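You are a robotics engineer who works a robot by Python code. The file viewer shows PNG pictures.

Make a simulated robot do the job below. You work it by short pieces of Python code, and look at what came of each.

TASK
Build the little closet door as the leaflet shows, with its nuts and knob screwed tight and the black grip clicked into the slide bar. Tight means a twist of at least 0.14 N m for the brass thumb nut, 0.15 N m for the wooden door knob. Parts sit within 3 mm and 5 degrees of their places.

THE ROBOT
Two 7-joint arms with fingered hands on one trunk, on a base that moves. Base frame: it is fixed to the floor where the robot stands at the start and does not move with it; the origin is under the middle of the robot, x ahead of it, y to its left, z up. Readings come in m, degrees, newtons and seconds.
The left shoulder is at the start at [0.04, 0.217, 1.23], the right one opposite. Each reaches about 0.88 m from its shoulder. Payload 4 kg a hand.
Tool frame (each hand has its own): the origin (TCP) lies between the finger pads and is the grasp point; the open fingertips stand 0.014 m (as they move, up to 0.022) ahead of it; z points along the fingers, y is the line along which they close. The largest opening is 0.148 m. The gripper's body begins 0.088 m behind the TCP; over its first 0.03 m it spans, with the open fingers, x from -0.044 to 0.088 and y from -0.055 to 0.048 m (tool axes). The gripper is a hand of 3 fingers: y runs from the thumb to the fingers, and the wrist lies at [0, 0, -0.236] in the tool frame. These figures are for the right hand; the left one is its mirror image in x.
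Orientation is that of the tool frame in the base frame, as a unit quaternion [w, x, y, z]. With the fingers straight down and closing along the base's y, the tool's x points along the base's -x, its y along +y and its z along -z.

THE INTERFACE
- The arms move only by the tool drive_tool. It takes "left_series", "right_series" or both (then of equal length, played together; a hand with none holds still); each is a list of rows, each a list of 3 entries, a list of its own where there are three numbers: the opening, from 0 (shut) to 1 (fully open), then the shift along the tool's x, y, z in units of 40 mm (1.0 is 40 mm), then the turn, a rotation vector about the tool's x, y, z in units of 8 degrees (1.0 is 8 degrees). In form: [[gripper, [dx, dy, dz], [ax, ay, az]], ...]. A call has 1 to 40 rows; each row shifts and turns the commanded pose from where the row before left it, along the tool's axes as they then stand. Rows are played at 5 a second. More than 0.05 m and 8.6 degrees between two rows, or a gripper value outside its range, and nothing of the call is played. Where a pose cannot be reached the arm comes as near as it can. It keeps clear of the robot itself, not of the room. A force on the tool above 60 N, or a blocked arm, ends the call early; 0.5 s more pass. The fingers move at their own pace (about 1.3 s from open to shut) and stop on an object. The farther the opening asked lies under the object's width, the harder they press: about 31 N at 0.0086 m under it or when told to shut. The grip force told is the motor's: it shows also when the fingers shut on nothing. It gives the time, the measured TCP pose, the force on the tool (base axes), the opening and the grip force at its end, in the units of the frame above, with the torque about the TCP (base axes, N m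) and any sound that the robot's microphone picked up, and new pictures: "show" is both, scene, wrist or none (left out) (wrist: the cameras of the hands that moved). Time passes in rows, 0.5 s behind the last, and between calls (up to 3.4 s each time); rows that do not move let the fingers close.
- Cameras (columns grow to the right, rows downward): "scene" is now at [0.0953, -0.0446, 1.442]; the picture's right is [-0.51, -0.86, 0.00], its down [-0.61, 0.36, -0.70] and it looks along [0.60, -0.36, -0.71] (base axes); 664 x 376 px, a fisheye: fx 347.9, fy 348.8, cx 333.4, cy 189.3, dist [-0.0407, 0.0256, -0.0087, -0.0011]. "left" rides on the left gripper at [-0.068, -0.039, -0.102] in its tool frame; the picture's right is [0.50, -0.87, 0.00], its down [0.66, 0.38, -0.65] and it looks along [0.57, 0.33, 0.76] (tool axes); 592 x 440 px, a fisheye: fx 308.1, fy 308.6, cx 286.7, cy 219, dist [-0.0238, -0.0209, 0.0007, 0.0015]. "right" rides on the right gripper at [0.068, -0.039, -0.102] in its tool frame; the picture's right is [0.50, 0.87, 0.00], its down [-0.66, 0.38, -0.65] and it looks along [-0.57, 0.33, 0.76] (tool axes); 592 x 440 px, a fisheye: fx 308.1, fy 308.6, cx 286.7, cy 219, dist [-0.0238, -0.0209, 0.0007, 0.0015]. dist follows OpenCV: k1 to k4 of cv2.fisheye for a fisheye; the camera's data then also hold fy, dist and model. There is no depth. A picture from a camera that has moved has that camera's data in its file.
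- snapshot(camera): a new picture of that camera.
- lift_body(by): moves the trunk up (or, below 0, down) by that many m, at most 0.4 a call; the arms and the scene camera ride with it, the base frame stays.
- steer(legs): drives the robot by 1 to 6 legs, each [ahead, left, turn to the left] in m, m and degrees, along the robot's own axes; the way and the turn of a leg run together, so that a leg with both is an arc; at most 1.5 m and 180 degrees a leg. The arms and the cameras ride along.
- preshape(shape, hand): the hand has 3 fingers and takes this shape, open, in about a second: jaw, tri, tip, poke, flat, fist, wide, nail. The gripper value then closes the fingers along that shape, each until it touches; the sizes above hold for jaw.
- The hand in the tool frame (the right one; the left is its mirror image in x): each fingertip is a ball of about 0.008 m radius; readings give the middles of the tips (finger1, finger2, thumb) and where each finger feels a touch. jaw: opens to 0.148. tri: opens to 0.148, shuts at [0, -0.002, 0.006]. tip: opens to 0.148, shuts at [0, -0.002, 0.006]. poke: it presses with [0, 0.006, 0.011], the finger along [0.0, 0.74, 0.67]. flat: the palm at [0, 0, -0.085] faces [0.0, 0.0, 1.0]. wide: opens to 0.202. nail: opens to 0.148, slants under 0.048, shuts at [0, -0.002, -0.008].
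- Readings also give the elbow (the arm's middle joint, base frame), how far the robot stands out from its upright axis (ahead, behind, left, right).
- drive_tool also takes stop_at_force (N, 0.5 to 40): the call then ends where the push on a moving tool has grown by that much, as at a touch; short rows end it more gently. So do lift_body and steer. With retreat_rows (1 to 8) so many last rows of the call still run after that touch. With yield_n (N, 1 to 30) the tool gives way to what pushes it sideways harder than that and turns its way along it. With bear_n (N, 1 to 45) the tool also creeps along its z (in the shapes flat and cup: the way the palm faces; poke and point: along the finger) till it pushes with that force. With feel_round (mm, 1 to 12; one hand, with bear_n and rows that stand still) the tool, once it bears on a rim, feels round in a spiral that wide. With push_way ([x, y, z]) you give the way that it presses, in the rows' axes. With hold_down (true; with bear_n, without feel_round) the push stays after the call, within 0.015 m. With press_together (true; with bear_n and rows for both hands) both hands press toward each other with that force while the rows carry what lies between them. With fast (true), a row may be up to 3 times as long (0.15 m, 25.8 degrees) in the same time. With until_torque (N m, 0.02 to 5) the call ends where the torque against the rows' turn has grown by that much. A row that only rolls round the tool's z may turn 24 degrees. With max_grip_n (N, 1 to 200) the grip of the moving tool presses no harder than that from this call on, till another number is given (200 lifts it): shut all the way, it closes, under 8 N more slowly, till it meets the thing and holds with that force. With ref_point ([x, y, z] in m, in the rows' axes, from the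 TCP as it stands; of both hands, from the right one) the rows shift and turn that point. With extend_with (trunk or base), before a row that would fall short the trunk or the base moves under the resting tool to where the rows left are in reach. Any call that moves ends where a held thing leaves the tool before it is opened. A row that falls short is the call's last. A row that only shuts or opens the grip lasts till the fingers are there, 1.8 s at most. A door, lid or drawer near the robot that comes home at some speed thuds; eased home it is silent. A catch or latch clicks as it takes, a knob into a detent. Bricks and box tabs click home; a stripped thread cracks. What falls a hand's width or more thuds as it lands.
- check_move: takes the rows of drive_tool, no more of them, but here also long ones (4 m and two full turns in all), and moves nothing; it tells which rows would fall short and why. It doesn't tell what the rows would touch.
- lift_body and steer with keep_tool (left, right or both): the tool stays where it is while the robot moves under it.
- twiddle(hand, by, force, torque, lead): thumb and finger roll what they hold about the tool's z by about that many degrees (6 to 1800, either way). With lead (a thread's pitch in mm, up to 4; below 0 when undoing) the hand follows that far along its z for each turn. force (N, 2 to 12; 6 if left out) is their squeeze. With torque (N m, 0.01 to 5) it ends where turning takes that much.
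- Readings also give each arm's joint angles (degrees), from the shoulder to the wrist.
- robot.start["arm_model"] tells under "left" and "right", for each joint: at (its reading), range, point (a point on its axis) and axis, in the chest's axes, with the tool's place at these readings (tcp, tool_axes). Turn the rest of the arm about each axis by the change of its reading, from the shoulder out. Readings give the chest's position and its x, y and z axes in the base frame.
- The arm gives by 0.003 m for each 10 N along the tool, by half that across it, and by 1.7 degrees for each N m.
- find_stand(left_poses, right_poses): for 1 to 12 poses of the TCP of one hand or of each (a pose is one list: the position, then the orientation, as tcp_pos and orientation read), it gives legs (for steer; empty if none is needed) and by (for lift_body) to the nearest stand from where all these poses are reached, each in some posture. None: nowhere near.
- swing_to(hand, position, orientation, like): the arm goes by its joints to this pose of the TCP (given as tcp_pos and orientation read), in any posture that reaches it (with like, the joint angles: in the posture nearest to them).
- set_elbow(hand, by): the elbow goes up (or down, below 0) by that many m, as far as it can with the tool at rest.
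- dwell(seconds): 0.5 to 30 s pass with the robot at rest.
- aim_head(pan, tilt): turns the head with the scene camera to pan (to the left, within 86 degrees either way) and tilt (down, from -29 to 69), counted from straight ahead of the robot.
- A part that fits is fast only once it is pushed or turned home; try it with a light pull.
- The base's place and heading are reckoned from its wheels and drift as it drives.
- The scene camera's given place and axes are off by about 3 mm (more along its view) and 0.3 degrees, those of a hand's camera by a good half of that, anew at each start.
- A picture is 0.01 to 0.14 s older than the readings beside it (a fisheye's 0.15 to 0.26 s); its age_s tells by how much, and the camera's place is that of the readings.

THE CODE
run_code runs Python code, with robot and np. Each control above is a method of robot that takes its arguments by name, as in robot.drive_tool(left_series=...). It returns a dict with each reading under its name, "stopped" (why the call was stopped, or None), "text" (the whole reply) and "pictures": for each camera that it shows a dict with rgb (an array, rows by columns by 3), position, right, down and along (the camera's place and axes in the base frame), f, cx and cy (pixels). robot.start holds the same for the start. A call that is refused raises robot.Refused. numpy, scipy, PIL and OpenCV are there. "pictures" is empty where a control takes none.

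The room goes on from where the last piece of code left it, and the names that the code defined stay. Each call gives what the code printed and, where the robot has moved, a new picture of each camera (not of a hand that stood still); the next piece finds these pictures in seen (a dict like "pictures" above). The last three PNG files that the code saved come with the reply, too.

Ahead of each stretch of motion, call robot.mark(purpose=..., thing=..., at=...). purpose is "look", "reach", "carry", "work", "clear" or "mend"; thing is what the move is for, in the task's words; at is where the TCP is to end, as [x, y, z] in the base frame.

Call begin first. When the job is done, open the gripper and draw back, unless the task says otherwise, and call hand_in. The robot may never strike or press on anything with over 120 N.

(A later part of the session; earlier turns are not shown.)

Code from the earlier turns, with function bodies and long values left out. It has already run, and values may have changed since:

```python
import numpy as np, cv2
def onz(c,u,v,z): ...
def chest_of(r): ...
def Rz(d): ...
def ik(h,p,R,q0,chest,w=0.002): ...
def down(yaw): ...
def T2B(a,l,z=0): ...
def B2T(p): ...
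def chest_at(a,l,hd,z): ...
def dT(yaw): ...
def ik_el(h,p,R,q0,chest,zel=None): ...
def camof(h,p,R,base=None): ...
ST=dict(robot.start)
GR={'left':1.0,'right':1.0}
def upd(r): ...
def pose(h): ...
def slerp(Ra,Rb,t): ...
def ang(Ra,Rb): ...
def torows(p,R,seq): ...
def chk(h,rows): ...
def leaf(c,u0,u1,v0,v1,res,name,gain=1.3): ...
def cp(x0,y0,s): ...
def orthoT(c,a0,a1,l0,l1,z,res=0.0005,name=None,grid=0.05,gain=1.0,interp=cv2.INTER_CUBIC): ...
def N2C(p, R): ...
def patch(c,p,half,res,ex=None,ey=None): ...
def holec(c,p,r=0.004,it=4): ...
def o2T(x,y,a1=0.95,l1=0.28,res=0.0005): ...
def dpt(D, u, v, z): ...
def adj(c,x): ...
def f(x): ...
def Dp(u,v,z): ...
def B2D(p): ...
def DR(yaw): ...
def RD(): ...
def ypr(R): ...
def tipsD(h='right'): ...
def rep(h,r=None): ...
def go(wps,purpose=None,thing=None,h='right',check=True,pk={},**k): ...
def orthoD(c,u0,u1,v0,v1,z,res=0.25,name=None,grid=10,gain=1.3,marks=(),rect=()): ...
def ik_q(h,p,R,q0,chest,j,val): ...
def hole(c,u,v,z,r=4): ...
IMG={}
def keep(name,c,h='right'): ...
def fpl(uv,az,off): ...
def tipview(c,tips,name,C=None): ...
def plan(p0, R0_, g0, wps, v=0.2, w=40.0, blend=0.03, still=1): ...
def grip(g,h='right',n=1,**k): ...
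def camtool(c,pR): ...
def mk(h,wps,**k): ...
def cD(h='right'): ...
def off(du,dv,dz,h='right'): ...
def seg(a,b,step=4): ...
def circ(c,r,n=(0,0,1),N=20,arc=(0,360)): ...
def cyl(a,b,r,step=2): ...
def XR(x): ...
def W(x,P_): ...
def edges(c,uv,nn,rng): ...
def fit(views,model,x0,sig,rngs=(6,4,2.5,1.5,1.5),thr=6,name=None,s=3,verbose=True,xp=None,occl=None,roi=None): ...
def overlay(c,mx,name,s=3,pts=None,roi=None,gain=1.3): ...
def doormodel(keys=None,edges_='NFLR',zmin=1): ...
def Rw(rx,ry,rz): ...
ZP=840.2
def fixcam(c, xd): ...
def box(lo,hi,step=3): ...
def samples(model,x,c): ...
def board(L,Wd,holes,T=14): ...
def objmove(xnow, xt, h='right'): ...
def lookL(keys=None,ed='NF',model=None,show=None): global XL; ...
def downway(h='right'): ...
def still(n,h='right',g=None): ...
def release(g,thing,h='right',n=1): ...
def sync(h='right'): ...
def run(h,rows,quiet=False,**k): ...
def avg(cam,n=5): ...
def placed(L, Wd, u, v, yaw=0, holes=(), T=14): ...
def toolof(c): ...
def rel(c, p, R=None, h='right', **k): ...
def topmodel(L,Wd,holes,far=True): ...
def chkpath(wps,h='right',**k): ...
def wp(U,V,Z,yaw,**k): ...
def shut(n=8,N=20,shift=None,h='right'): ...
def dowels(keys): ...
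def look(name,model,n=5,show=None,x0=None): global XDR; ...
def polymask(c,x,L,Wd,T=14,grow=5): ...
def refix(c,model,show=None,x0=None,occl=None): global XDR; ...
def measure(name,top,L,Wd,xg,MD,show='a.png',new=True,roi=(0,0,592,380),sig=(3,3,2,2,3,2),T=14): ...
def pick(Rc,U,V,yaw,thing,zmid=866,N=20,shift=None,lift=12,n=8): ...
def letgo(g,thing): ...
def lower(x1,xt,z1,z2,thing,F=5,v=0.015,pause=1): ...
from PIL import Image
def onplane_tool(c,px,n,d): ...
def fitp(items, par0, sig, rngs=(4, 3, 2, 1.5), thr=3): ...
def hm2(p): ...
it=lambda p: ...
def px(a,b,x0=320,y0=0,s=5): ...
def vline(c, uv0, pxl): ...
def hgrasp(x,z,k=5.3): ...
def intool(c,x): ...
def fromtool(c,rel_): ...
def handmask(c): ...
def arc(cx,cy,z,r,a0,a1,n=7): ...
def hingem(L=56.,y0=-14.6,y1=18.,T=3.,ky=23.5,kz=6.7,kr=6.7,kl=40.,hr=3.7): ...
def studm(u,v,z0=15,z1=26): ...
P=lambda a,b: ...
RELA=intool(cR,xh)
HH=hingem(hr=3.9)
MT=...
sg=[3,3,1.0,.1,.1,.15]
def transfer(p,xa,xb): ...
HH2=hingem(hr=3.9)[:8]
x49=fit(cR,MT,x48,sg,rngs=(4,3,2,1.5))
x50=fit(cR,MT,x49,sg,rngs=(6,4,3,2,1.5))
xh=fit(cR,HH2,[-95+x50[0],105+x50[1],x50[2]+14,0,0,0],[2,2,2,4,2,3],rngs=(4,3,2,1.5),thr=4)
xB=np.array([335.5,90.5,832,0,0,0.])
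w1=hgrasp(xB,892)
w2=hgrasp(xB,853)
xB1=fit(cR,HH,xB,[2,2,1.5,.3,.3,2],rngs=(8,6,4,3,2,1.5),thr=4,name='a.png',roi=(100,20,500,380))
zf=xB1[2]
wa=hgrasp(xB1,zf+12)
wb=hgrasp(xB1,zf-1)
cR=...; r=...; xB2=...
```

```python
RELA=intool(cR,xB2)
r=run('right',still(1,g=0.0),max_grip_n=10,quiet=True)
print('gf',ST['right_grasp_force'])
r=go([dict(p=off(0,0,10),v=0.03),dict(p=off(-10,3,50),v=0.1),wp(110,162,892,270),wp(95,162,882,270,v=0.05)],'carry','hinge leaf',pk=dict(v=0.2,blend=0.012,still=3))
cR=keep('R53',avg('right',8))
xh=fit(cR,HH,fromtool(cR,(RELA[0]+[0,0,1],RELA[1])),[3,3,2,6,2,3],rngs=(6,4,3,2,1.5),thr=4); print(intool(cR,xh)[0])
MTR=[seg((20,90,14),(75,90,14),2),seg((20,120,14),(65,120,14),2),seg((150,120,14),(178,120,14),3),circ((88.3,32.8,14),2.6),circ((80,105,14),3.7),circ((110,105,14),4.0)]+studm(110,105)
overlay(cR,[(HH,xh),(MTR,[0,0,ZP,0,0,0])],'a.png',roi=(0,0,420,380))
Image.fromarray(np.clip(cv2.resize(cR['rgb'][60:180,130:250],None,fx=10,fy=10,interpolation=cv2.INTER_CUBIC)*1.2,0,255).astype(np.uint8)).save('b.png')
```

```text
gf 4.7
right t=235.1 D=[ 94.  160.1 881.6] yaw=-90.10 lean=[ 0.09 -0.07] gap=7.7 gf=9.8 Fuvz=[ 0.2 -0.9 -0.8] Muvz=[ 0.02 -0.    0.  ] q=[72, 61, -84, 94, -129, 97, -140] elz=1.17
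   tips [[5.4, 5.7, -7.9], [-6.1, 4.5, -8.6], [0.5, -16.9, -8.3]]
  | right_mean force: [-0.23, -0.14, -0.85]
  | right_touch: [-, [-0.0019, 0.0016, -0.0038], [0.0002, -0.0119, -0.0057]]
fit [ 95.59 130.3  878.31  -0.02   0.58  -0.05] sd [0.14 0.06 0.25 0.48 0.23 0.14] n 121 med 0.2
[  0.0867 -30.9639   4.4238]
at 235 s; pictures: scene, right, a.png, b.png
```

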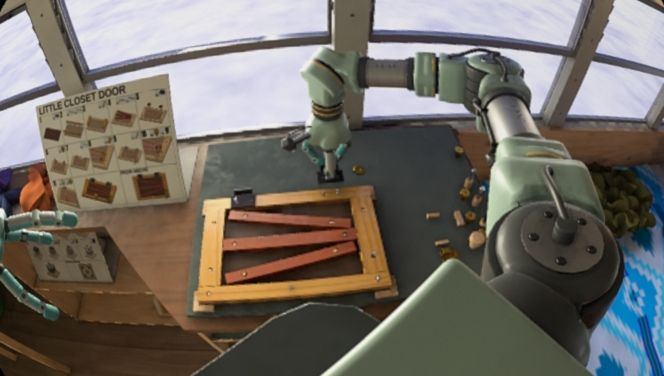

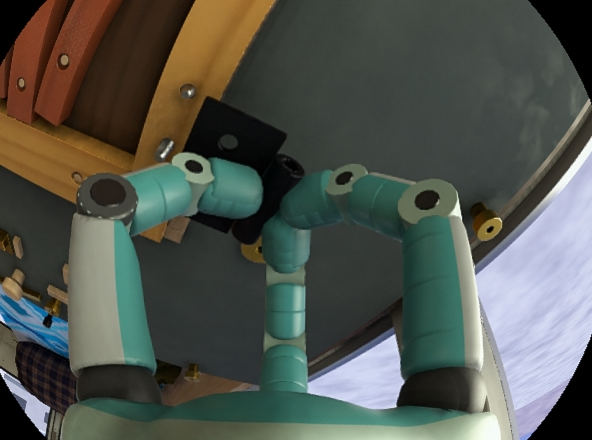

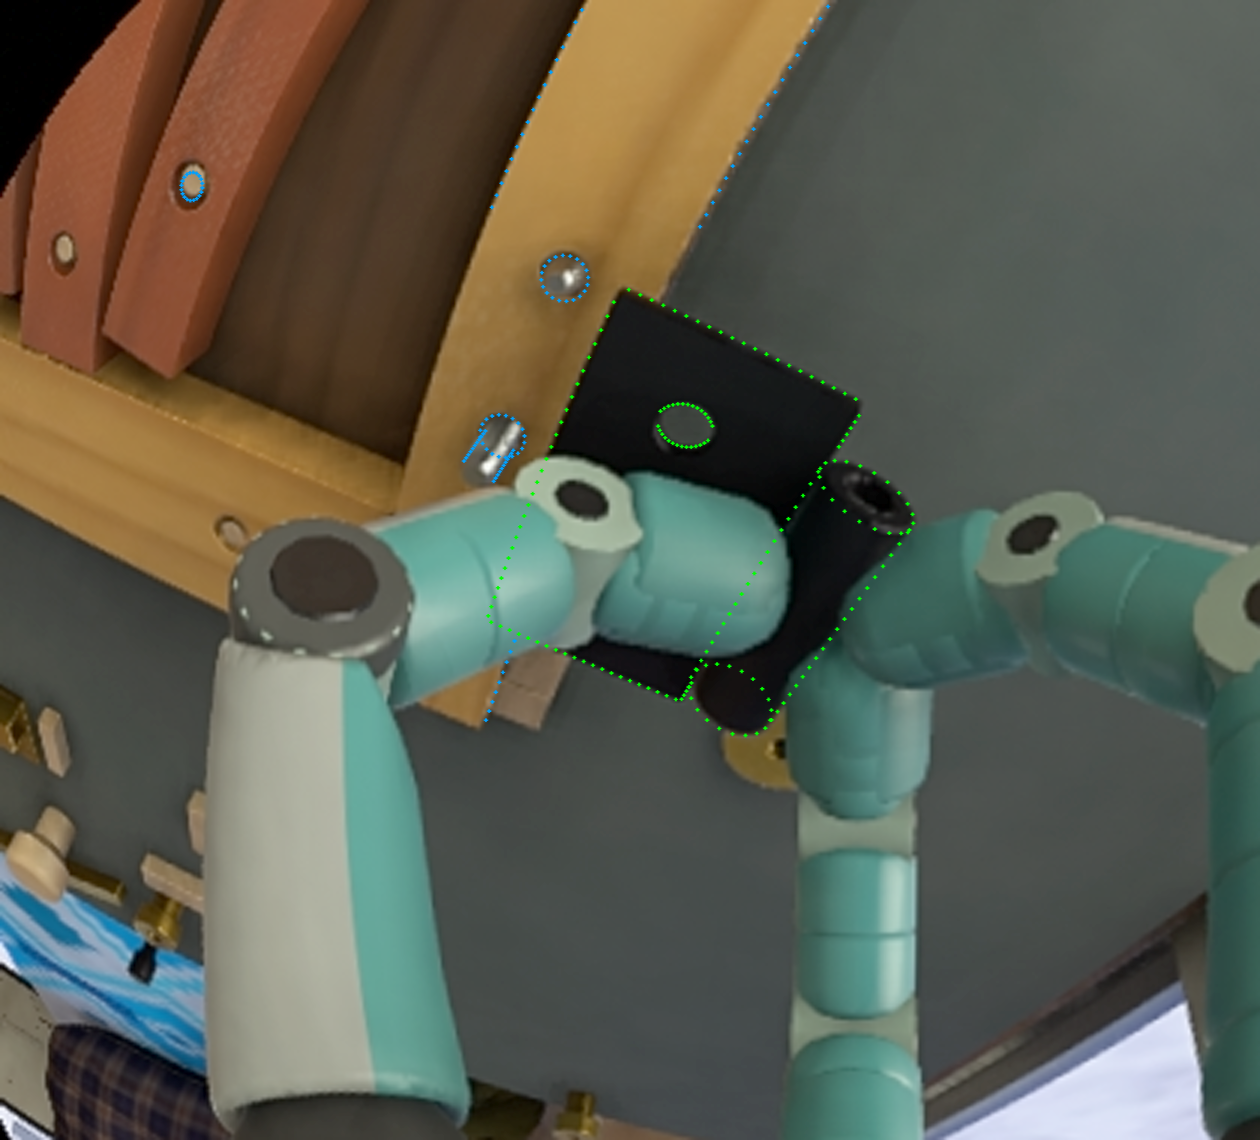

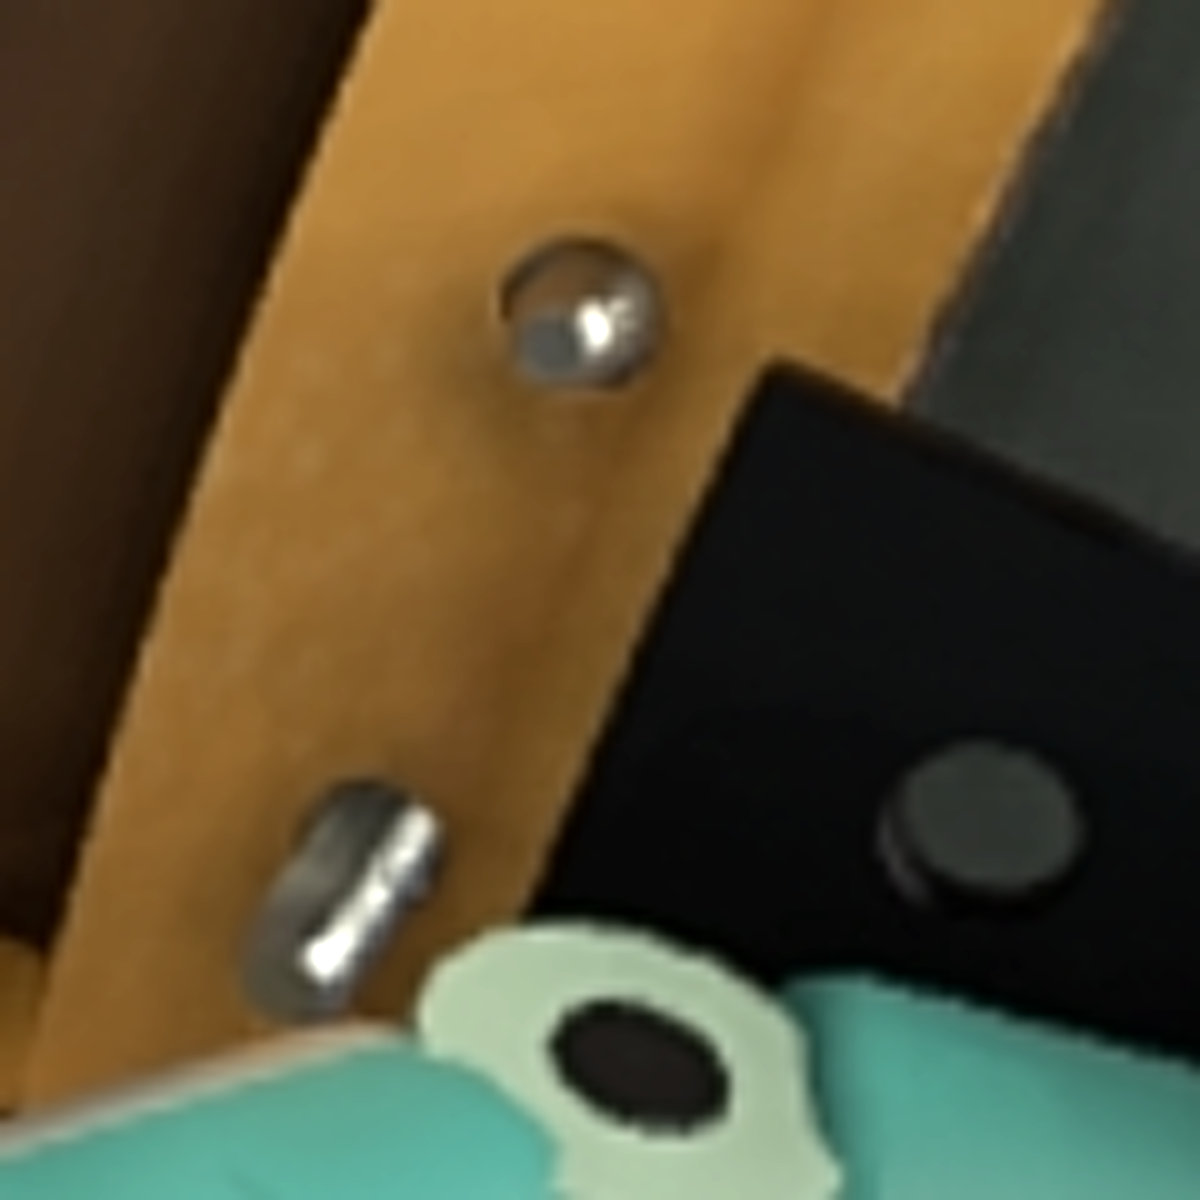

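```python
MTR0=[seg((25,90,14),(70,90,14),2),seg((25,120,14),(65,120,14),2),seg((150,120,14),(178,120,14),3),circ((88.3,32.8,14),2.6),circ((110,0,14),2.6),seg((135,15,14),(135,60,14),3),seg((180,0,14),(180,40,14),4)]
x53=fit(cR,MTR0+[circ((80,105,14),3.9,arc=(0,360))]+studm(110,105),[0,0,ZP,0,0,0],sg,rngs=(4,3,2,1.5),name='b.png',roi=(0,0,400,300))
x53b=fit(cR,MTR0,x53,sg,rngs=(2,1.5))
print('pin hole',B2D(onz(cR,*P(580,312),(x53[2]+14)/1000)),'stud tip',B2D(onz(cR,*P(290,972),(x53[2]+27.5)/1000)))
RELA=intool(cR,xh)
ctr=B2D(W(x53,np.array([95,105,14.])))
w=objmove(xh,[ctr[0],ctr[1],ctr[2]+17.5,0,0,x53[5]]); w['v']=0.05
r=go([w],'carry','hinge leaf',pk=dict(still=3))
cR=keep('R54',avg('right',8))
xh=fit(cR,HH,fromtool(cR,RELA),[3,3,2,6,2,3],rngs=(3,2,1.5),thr=4); print(intool(cR,xh)[0])
x54=fit(cR,MTR0,x53b,sg,rngs=(6,4,3,2,1.5))
ctr2=transfer(ctr,x53b,x54); print(ctr,ctr2)
overlay(cR,[(HH,xh),(MTR0,x54)],'a.png',roi=(0,0,400,330))
```

```text
fit [ -0.51  -0.29 839.68  -0.01  -0.08  -0.05] sd [0.14 0.1  0.24 0.09 0.08 0.06] n 144 med 0.3
fit [ -0.72  -0.36 839.69  -0.04  -0.16   0.04] sd [0.14 0.11 0.25 0.09 0.08 0.07] n 101 med 0.23
pin hole [ 79.5317 104.5619 853.6831] stud tip [109.1559 105.0121 867.1831]
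right t=236.6 D=[ 93.  134.8 875.1] yaw=-90.10 lean=[ 0.57 -0.  ] gap=7.7 gf=10.2 Fuvz=[-0.2 -0.2 -1.4] Muvz=[ 0.02 -0.03  0.02] q=[70, 61, -84, 100, -131, 96, -135] elz=1.17
   tips [[5.4, 5.7, -7.9], [-6.1, 4.5, -8.6], [0.5, -16.9, -8.3]]
  | right_mean force: [-0.29, -0.04, -0.77]
  | right_touch: [-, -, [-0.0001, -0.0125, -0.0058]]
fit [ 94.06 106.35 869.72  -0.14  -0.2   -0.25] sd [0.18 0.07 0.29 0.49 0.28 0.15] n 119 med 0.27
[ -0.1068 -30.87     4.8188]
fit [ -0.89   0.81 838.1   -0.14  -0.25  -0.05] sd [0.14 0.1  0.24 0.09 0.08 0.08] n 113 med 0.38
[ 94.5718 104.6192 853.8008] [ 94.5532 105.6593 852.1713]
at 237 s; pictures: scene, right, b.png, a.png
```

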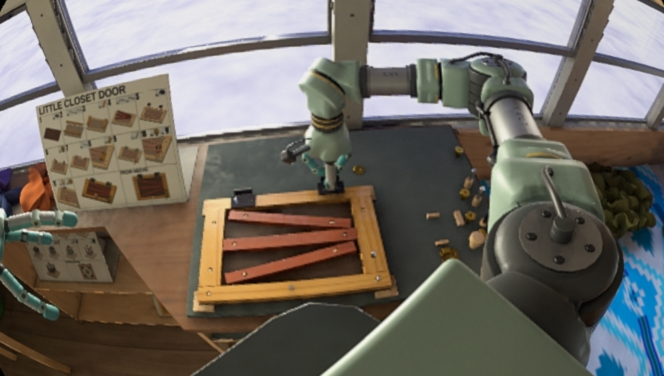

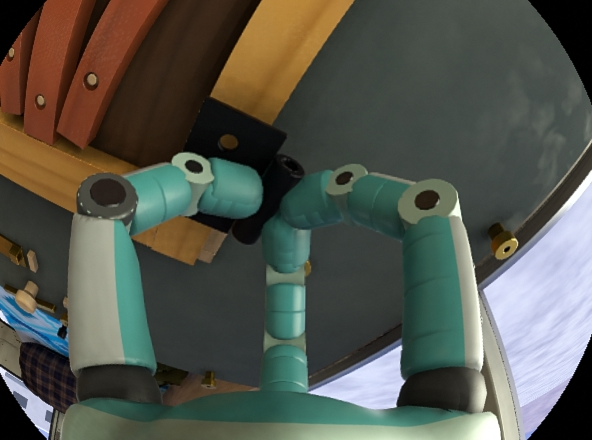

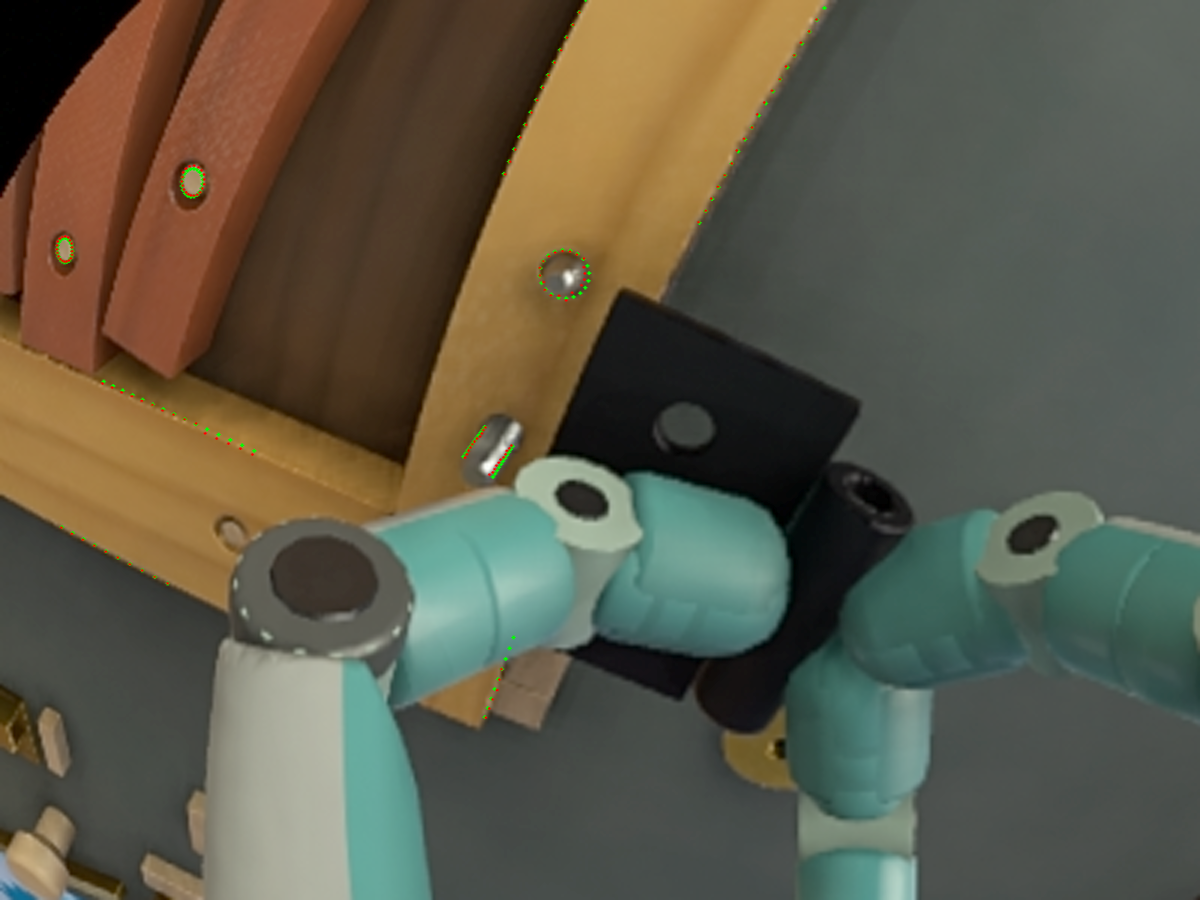

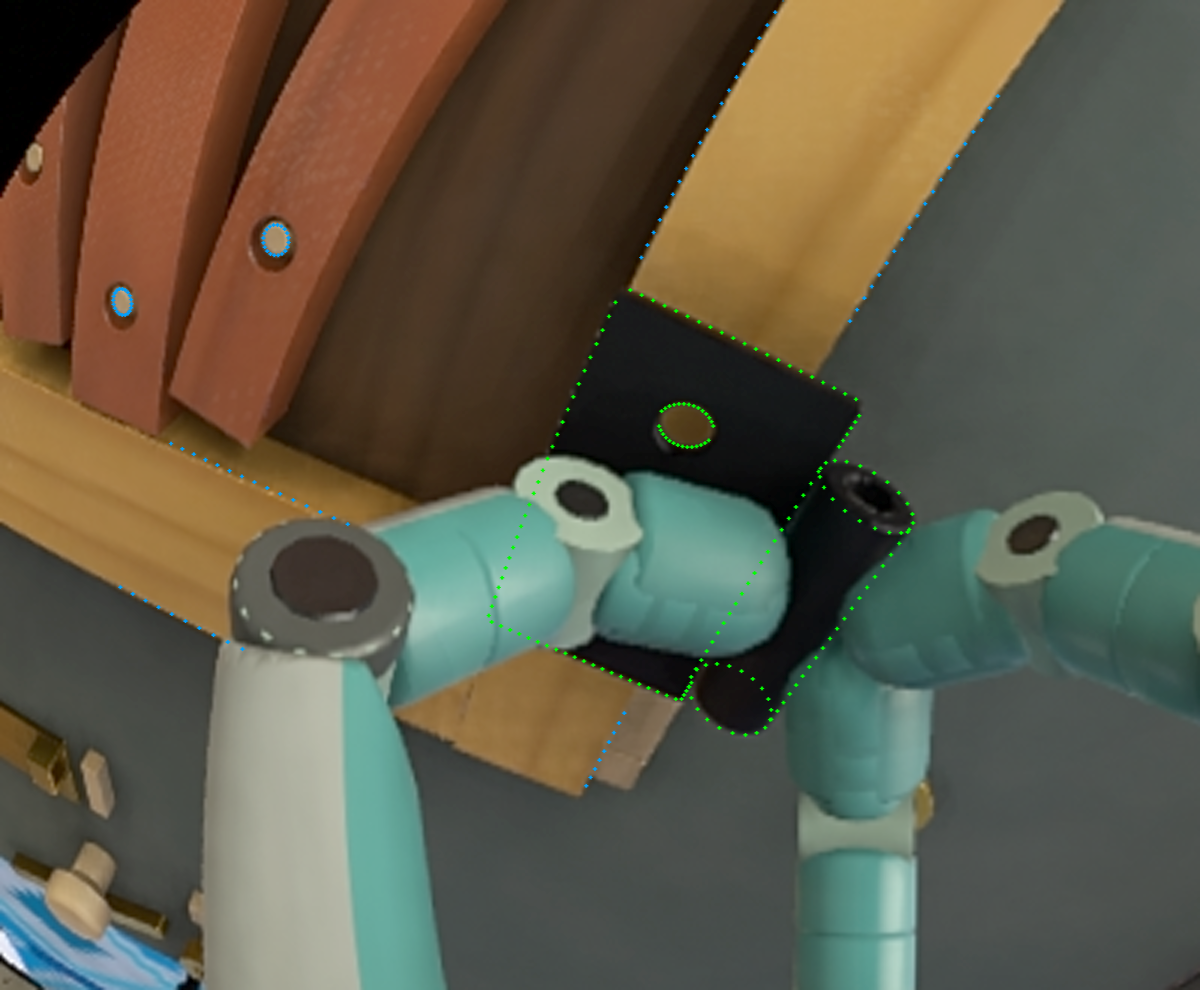

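```python
xt=np.array([ctr2[0]-0.1,ctr2[1]+0.1,869,0,0,-0.1])
r=lower(xh,xt,869,ctr2[2]-2.5,'hinge leaf',F=2.5,v=0.012,pause=0)
cR=keep('R55',avg('right',8))
xh=fit(cR,HH,fromtool(cR,RELA),[3,3,2,6,2,3],rngs=(4,3,2,1.5),thr=4); print(intool(cR,xh)[0])
x55=fit(cR,MTR0,x54,sg,rngs=(6,4,3,2,1.5)); print(transfer(ctr,x53b,x55))
overlay(cR,[(HH,xh),(MTR0,x55)],'a.png',roi=(120,20,340,260))
```

```text
right t=239.6 D=[ 92.7 135.7 856.8] yaw=-90.10 lean=[ 0.66 -0.07] gap=8.0 gf=10.0 Fuvz=[-0.7  0.  -0.4] Muvz=[-0.02 -0.01  0.02] q=[68, 61, -85, 98, -131, 94, -135] elz=1.16
   tips [[5.4, 5.7, -7.9], [-6.1, 4.5, -8.6], [-0.1, -16.7, -7.4]]
  STOPPED: stopped in row 11 (right hand): the force on the tool changed by as much as was asked; the commanded pose now lies on the row's line, as far along as the tool got
  | right_touch: [-, -, [0.0001, -0.0117, -0.0047]]
  | stopped in row 11 (right hand): the force on the tool changed by as much as was asked; the commanded pose now lies on the row's line, as far along as the tool got
fit [ 94.64 105.52 853.22  -3.22   0.59   0.12] sd [0.19 0.08 0.33 0.5  0.3  0.15] n 120 med 0.3
[ -0.1834 -30.8577   3.3015]
fit [ -0.11   0.95 837.57  -0.24  -0.39  -0.08] sd [0.13 0.08 0.21 0.09 0.07 0.07] n 109 med 0.28
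[ 95.3586 105.7718 851.6737]
at 240 s; pictures: scene, right, a.png
```

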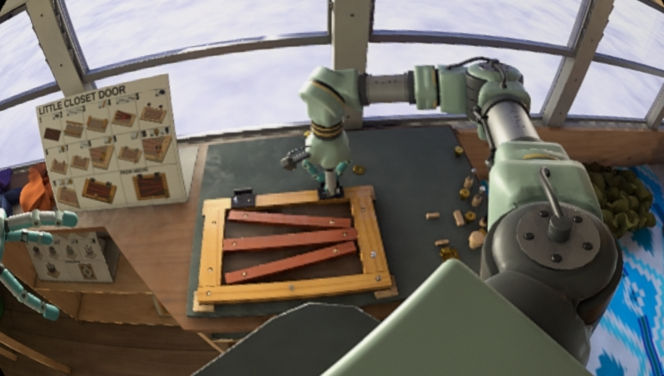

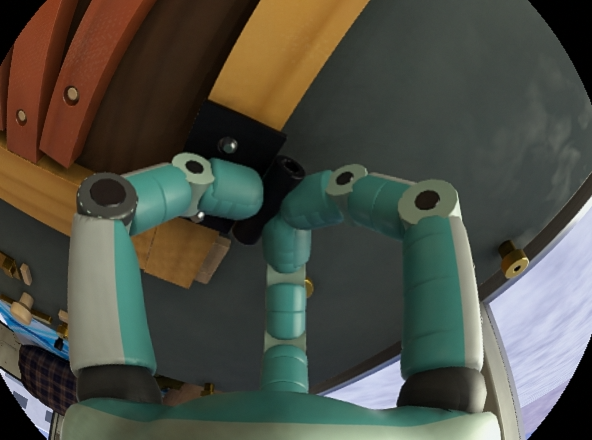

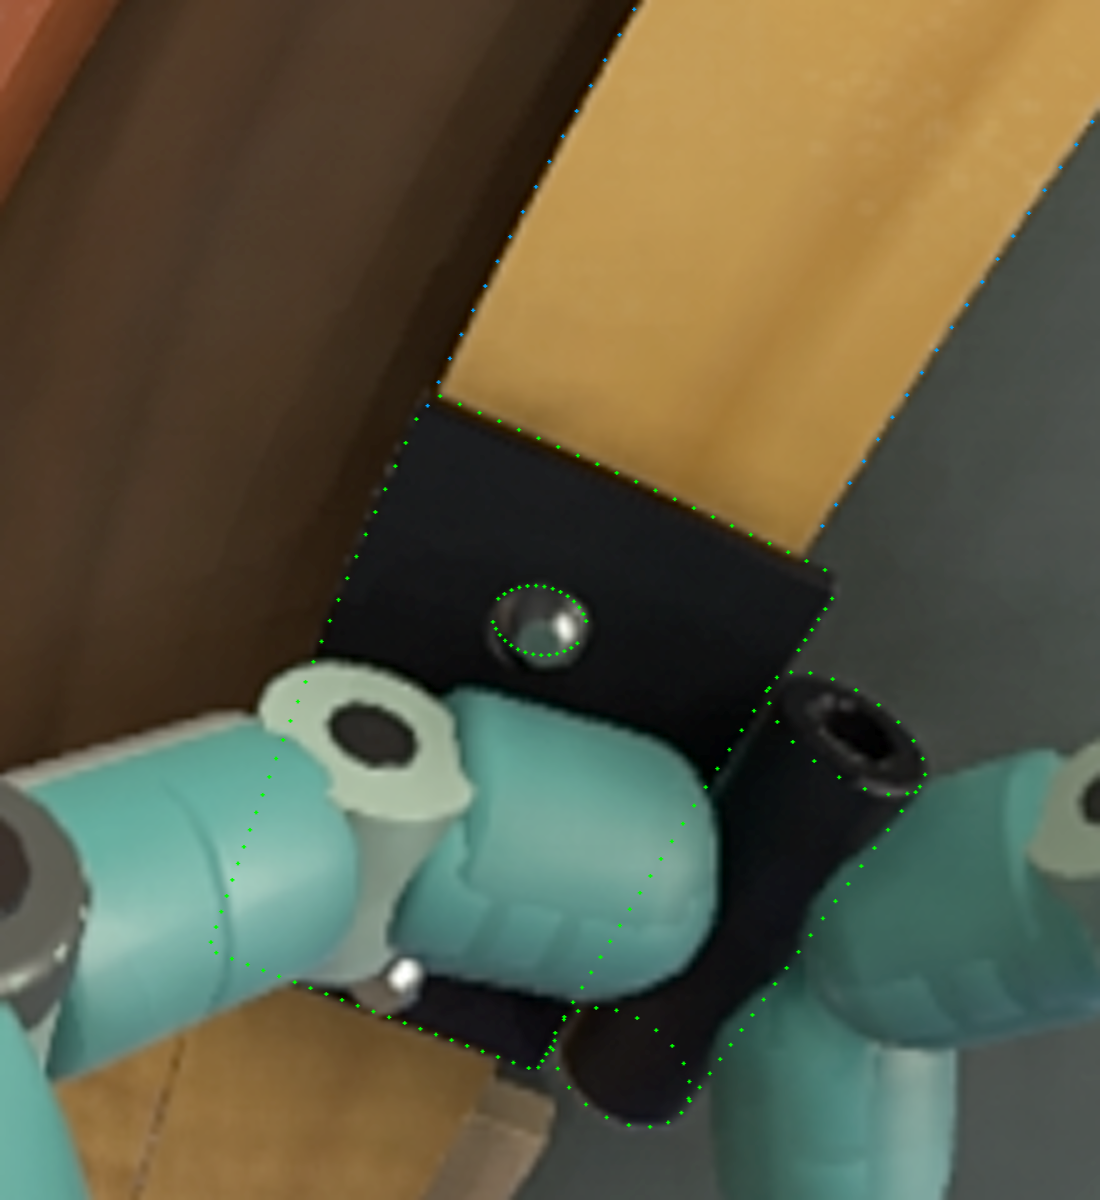

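```python
r=go([dict(p=off(0,0,1),v=0.005),dict(p=off(0,0,2.5),g=0.24,v=0.003),dict(p=off(0,8,48),v=0.1)],'clear','hinge leaf',pk=dict(blend=0.001,still=0))
robot.mark(purpose='reach',thing='brass thumb nut',at=[float(x) for x in Dp(62,306,858)])
r=upd(robot.preshape(shape='tip',hand='right')); GR['right']=1.0; rep('right',r)
cR=keep('R56',avg('right',8))
x56=fit(cR,MTR0,x55,sg,rngs=(6,4,3,2,1.5))
xh=fit(cR,HH2,[95+x56[0],105+x56[1],x56[2]+14,0,0,0],[2,2,2,4,2,3],rngs=(4,3,2,1.5),thr=4)
overlay(cR,[(HH2,xh),(MTR0,x56)],'a.png',roi=(120,0,340,240))
chkpath([wp(62,306,890,270),wp(62,306,858,270)])
```

```text
right t=242.1 D=[ 92.8 142.5 905. ] yaw=-90.10 lean=[ 0.57 -0.  ] gap=35.2 gf=0.1 Fuvz=[-0.5  0.6  0.3] Muvz=[-0.   -0.02  0.01] q=[74, 62, -85, 100, -130, 100, -138] elz=1.18
   tips [[21.5, 13.2, -7.6], [-22.0, 13.0, -7.9], [-0.6, -26.1, -8.1]]
right t=243.0 D=[ 92.8 142.4 905.1] yaw=-90.10 lean=[ 0.57 -0.  ] gap=139.1 gf=0.1 Fuvz=[-0.1  0.1 -0.2] Muvz=[-0.01  0.05  0.  ] q=[75, 62, -85, 100, -130, 100, -138] elz=1.18
   tips [[68.8, 40.4, 6.5], [-69.2, 39.6, 5.8], [-0.3, -80.3, 5.6]]
fit [ -0.78   0.29 837.94  -0.29  -0.44  -0.04] sd [0.15 0.1  0.28 0.1  0.09 0.09] n 98 med 0.27
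fit [ 94.66 104.92 851.46  -1.62  -1.    -0.46] sd [0.22 0.1  0.5  0.7  0.5  0.2 ] n 155 med 0.25
right hand would fall short: row 1, 2 (row 1: joint 7 at its end (1 is at the shoulder); short by 0.005 m and 0.0 degrees; another posture of the arm reaches the last pose; with extend_with the robot looks for a place from which the rows are in reach)
at 243 s; pictures: scene, right, a.png
```

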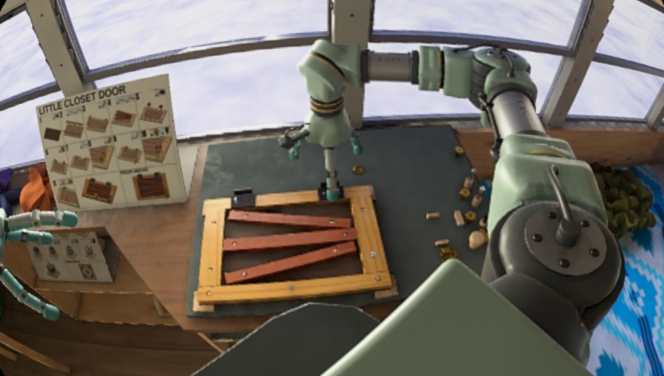

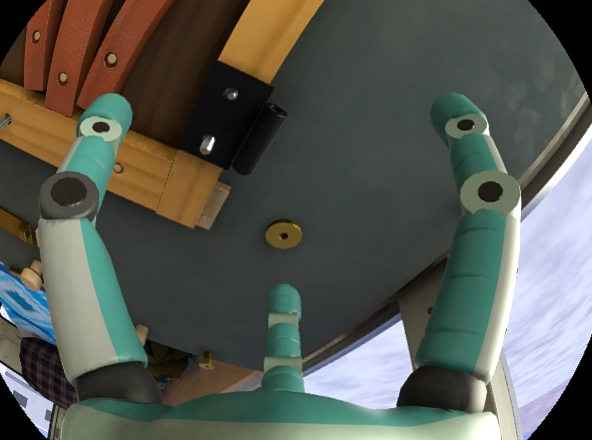

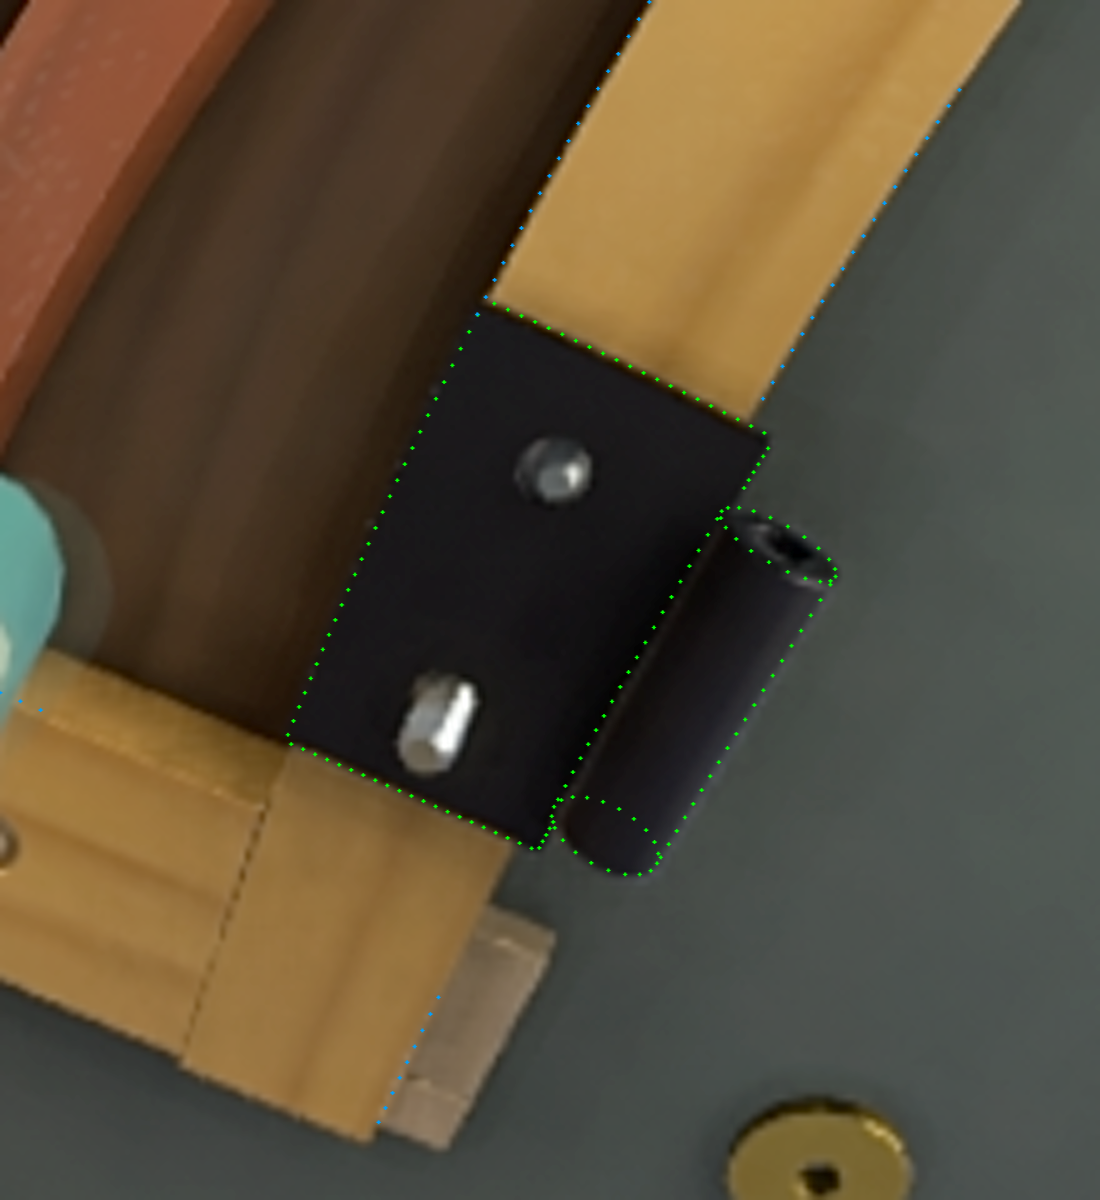

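```python
def nutm(rn=6.,hn=12.,rh=11.,H=22.,rb=3.,bot=True):
    return [cyl((0,0,1),(0,0,min(hn-4,6)),rn,1),cyl((0,0,hn+1),(0,0,H-1),rh,1),circ((0,0,H),rh,N=32),circ((0,0,H),rb,N=12)]
N3=[399,75.5,832,0,0,0]; N2=[432,215,832,0,0,0]; N1=[62,306,832,0,0,0]
overlay(IMG['R51'][0],[(nutm(),N3),(nutm(),N2)],'a.png',roi=(110,200,370,370))
overlay(IMG['R55'][0],[(nutm(),N1)],'b.png',roi=(470,220,560,310))
overlay(IMG['R46'][0],[(nutm(),N1)],'c.png',roi=(290,300,380,390))
```

```text
at 243 s; pictures: a.png, b.png, c.png
```

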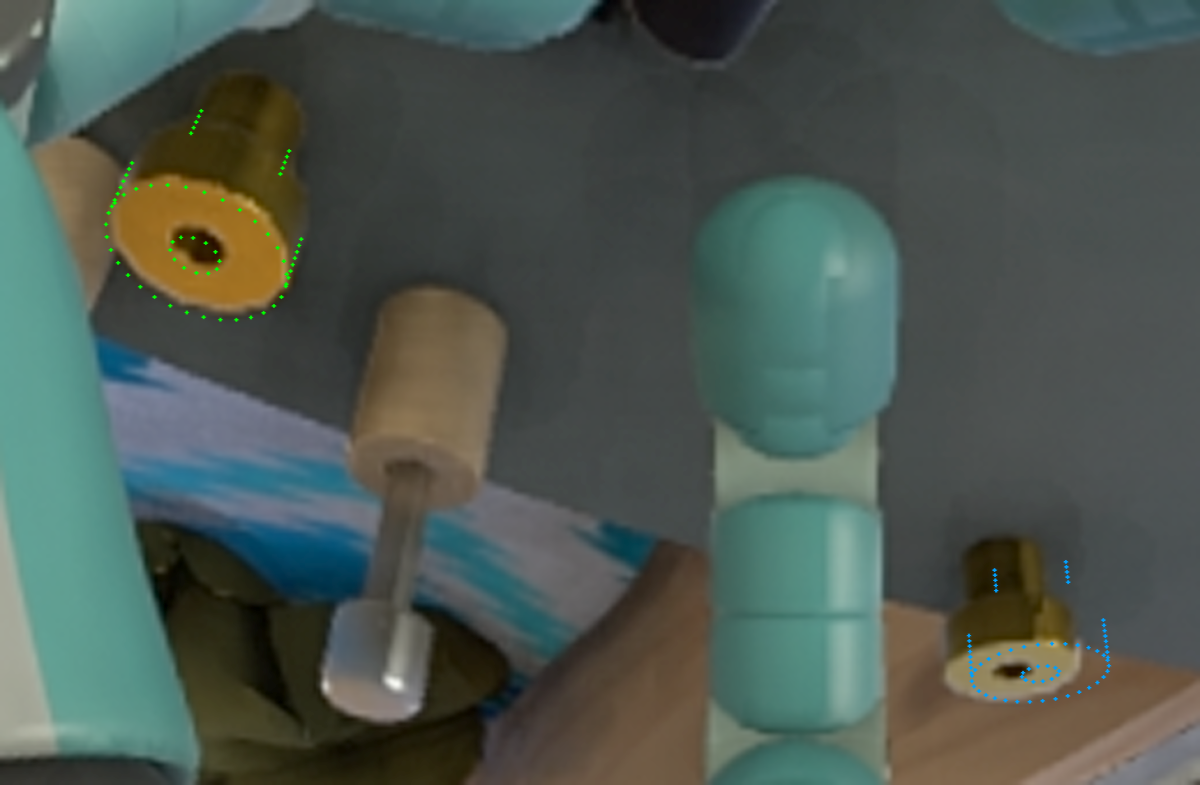

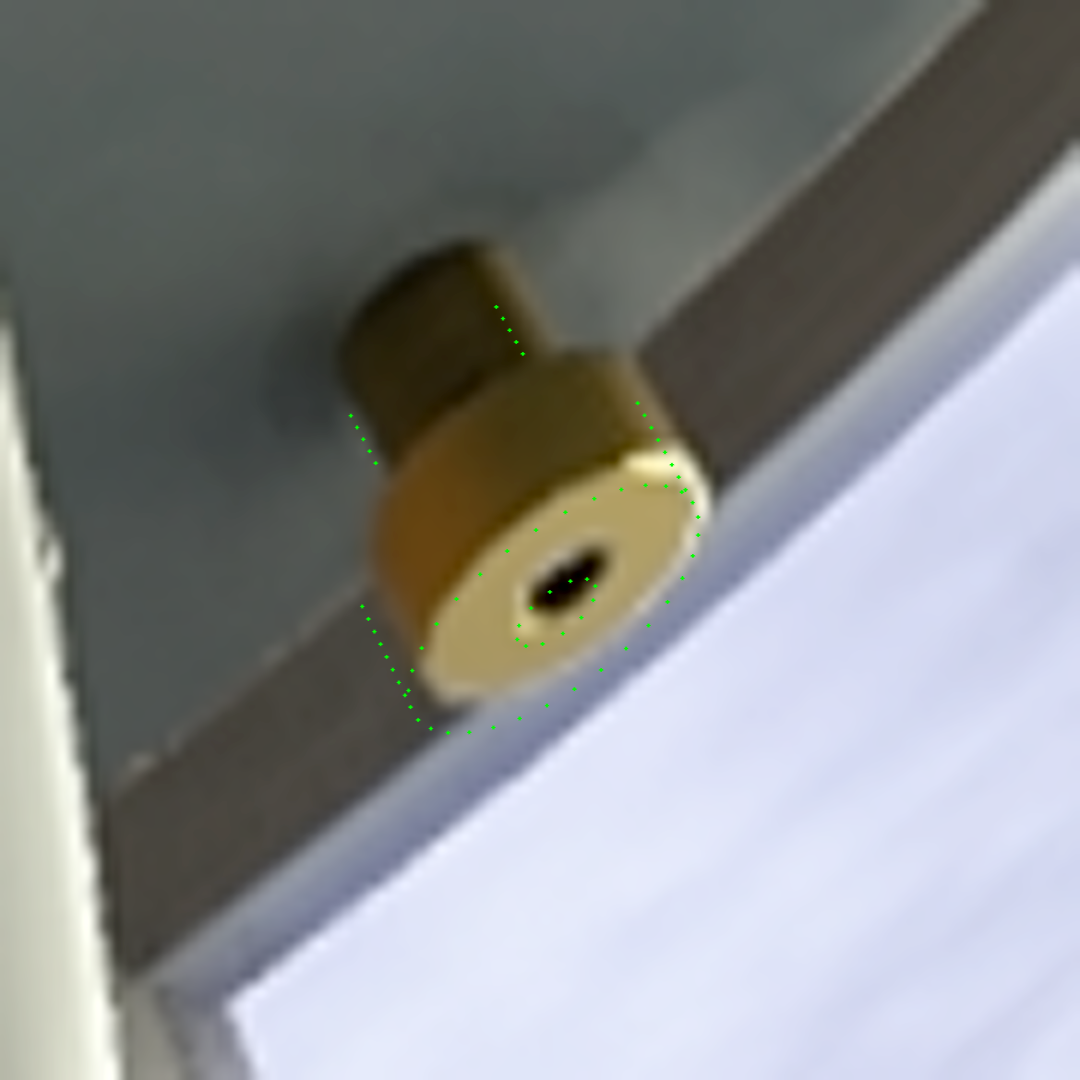

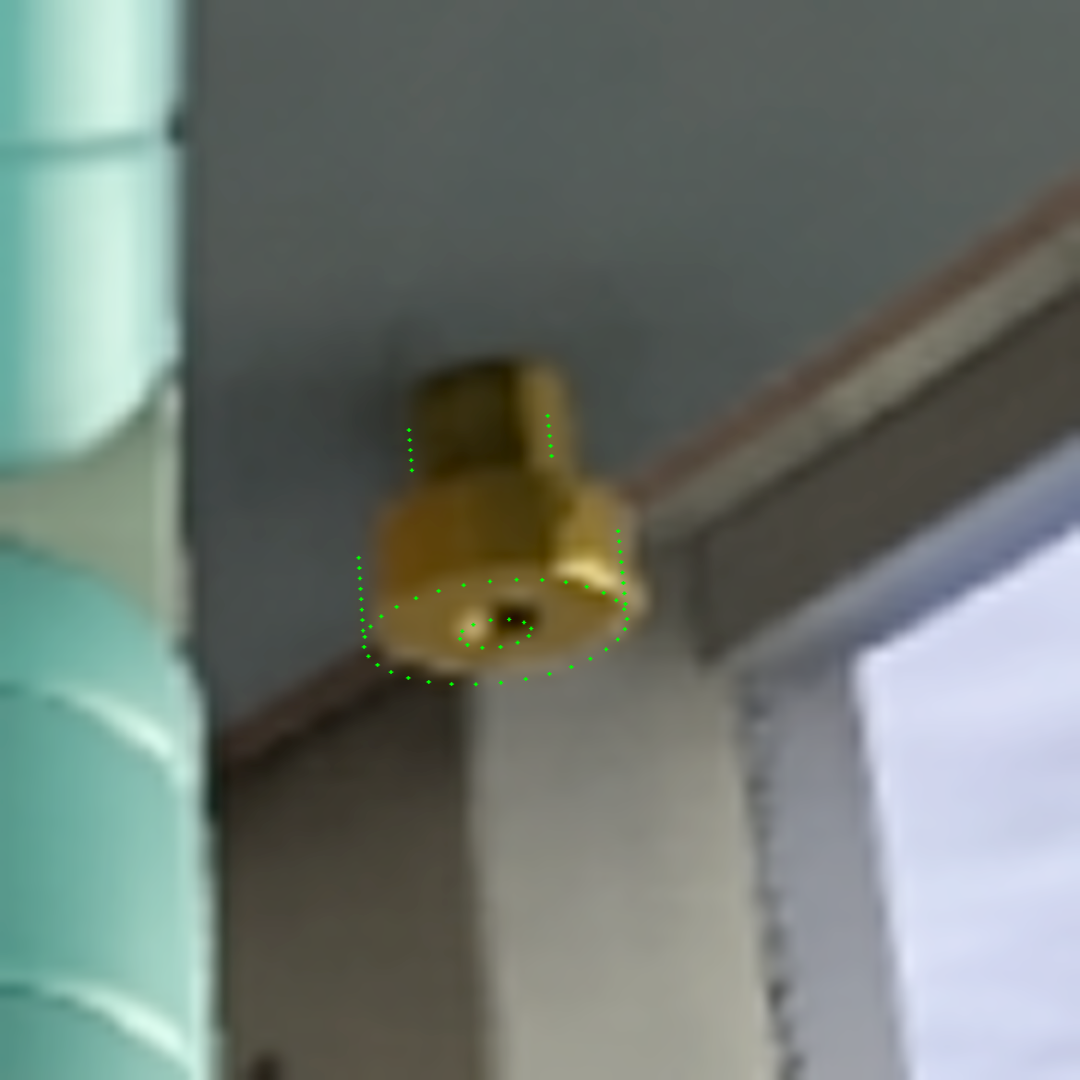

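```python
NM=nutm(6.5,12,11,22,3)
r=go([wp(61,298,895,238,g=0.27),wp(61,305,880,236,v=0.06)],'reach','brass thumb nut',pk=dict(v=0.18,blend=0.01,still=3))
cR=keep('R57',avg('right',8))
xn=fit(cR,NM,[61,306,831,0,0,0],[3,3,2,.3,.3,.1],rngs=(8,6,4,3,2,1.5),thr=4,name='a.png',roi=(220,130,350,260)); print(intool(cR,xn)[0],B2D(toolof(cR)[0]))
```

```text
right t=246.5 D=[ 61.4 305.1 881. ] yaw=-123.66 lean=[-0.23  0.12] gap=40.0 gf=0.0 Fuvz=[ 0.1 -0.3 -0.3] Muvz=[ 0.   -0.05  0.01] q=[77, 37, -82, 36, -125, 97, -142] elz=1.17
   tips [[23.9, 14.6, 6.3], [-24.1, 13.8, 6.0], [0.0, -27.6, 6.1]]
  | right_mean force: [0.06, -0.23, 0.12]
fit [ 63.34 307.55 827.1   -0.11   0.04   0.  ] sd [0.47 0.12 0.74 0.28 0.29 0.1 ] n 69 med 0.28
[-0.6908  1.4572 53.5954] [ 62.1311 306.5021 880.6967]
at 246 s; pictures: scene, right, a.png
```

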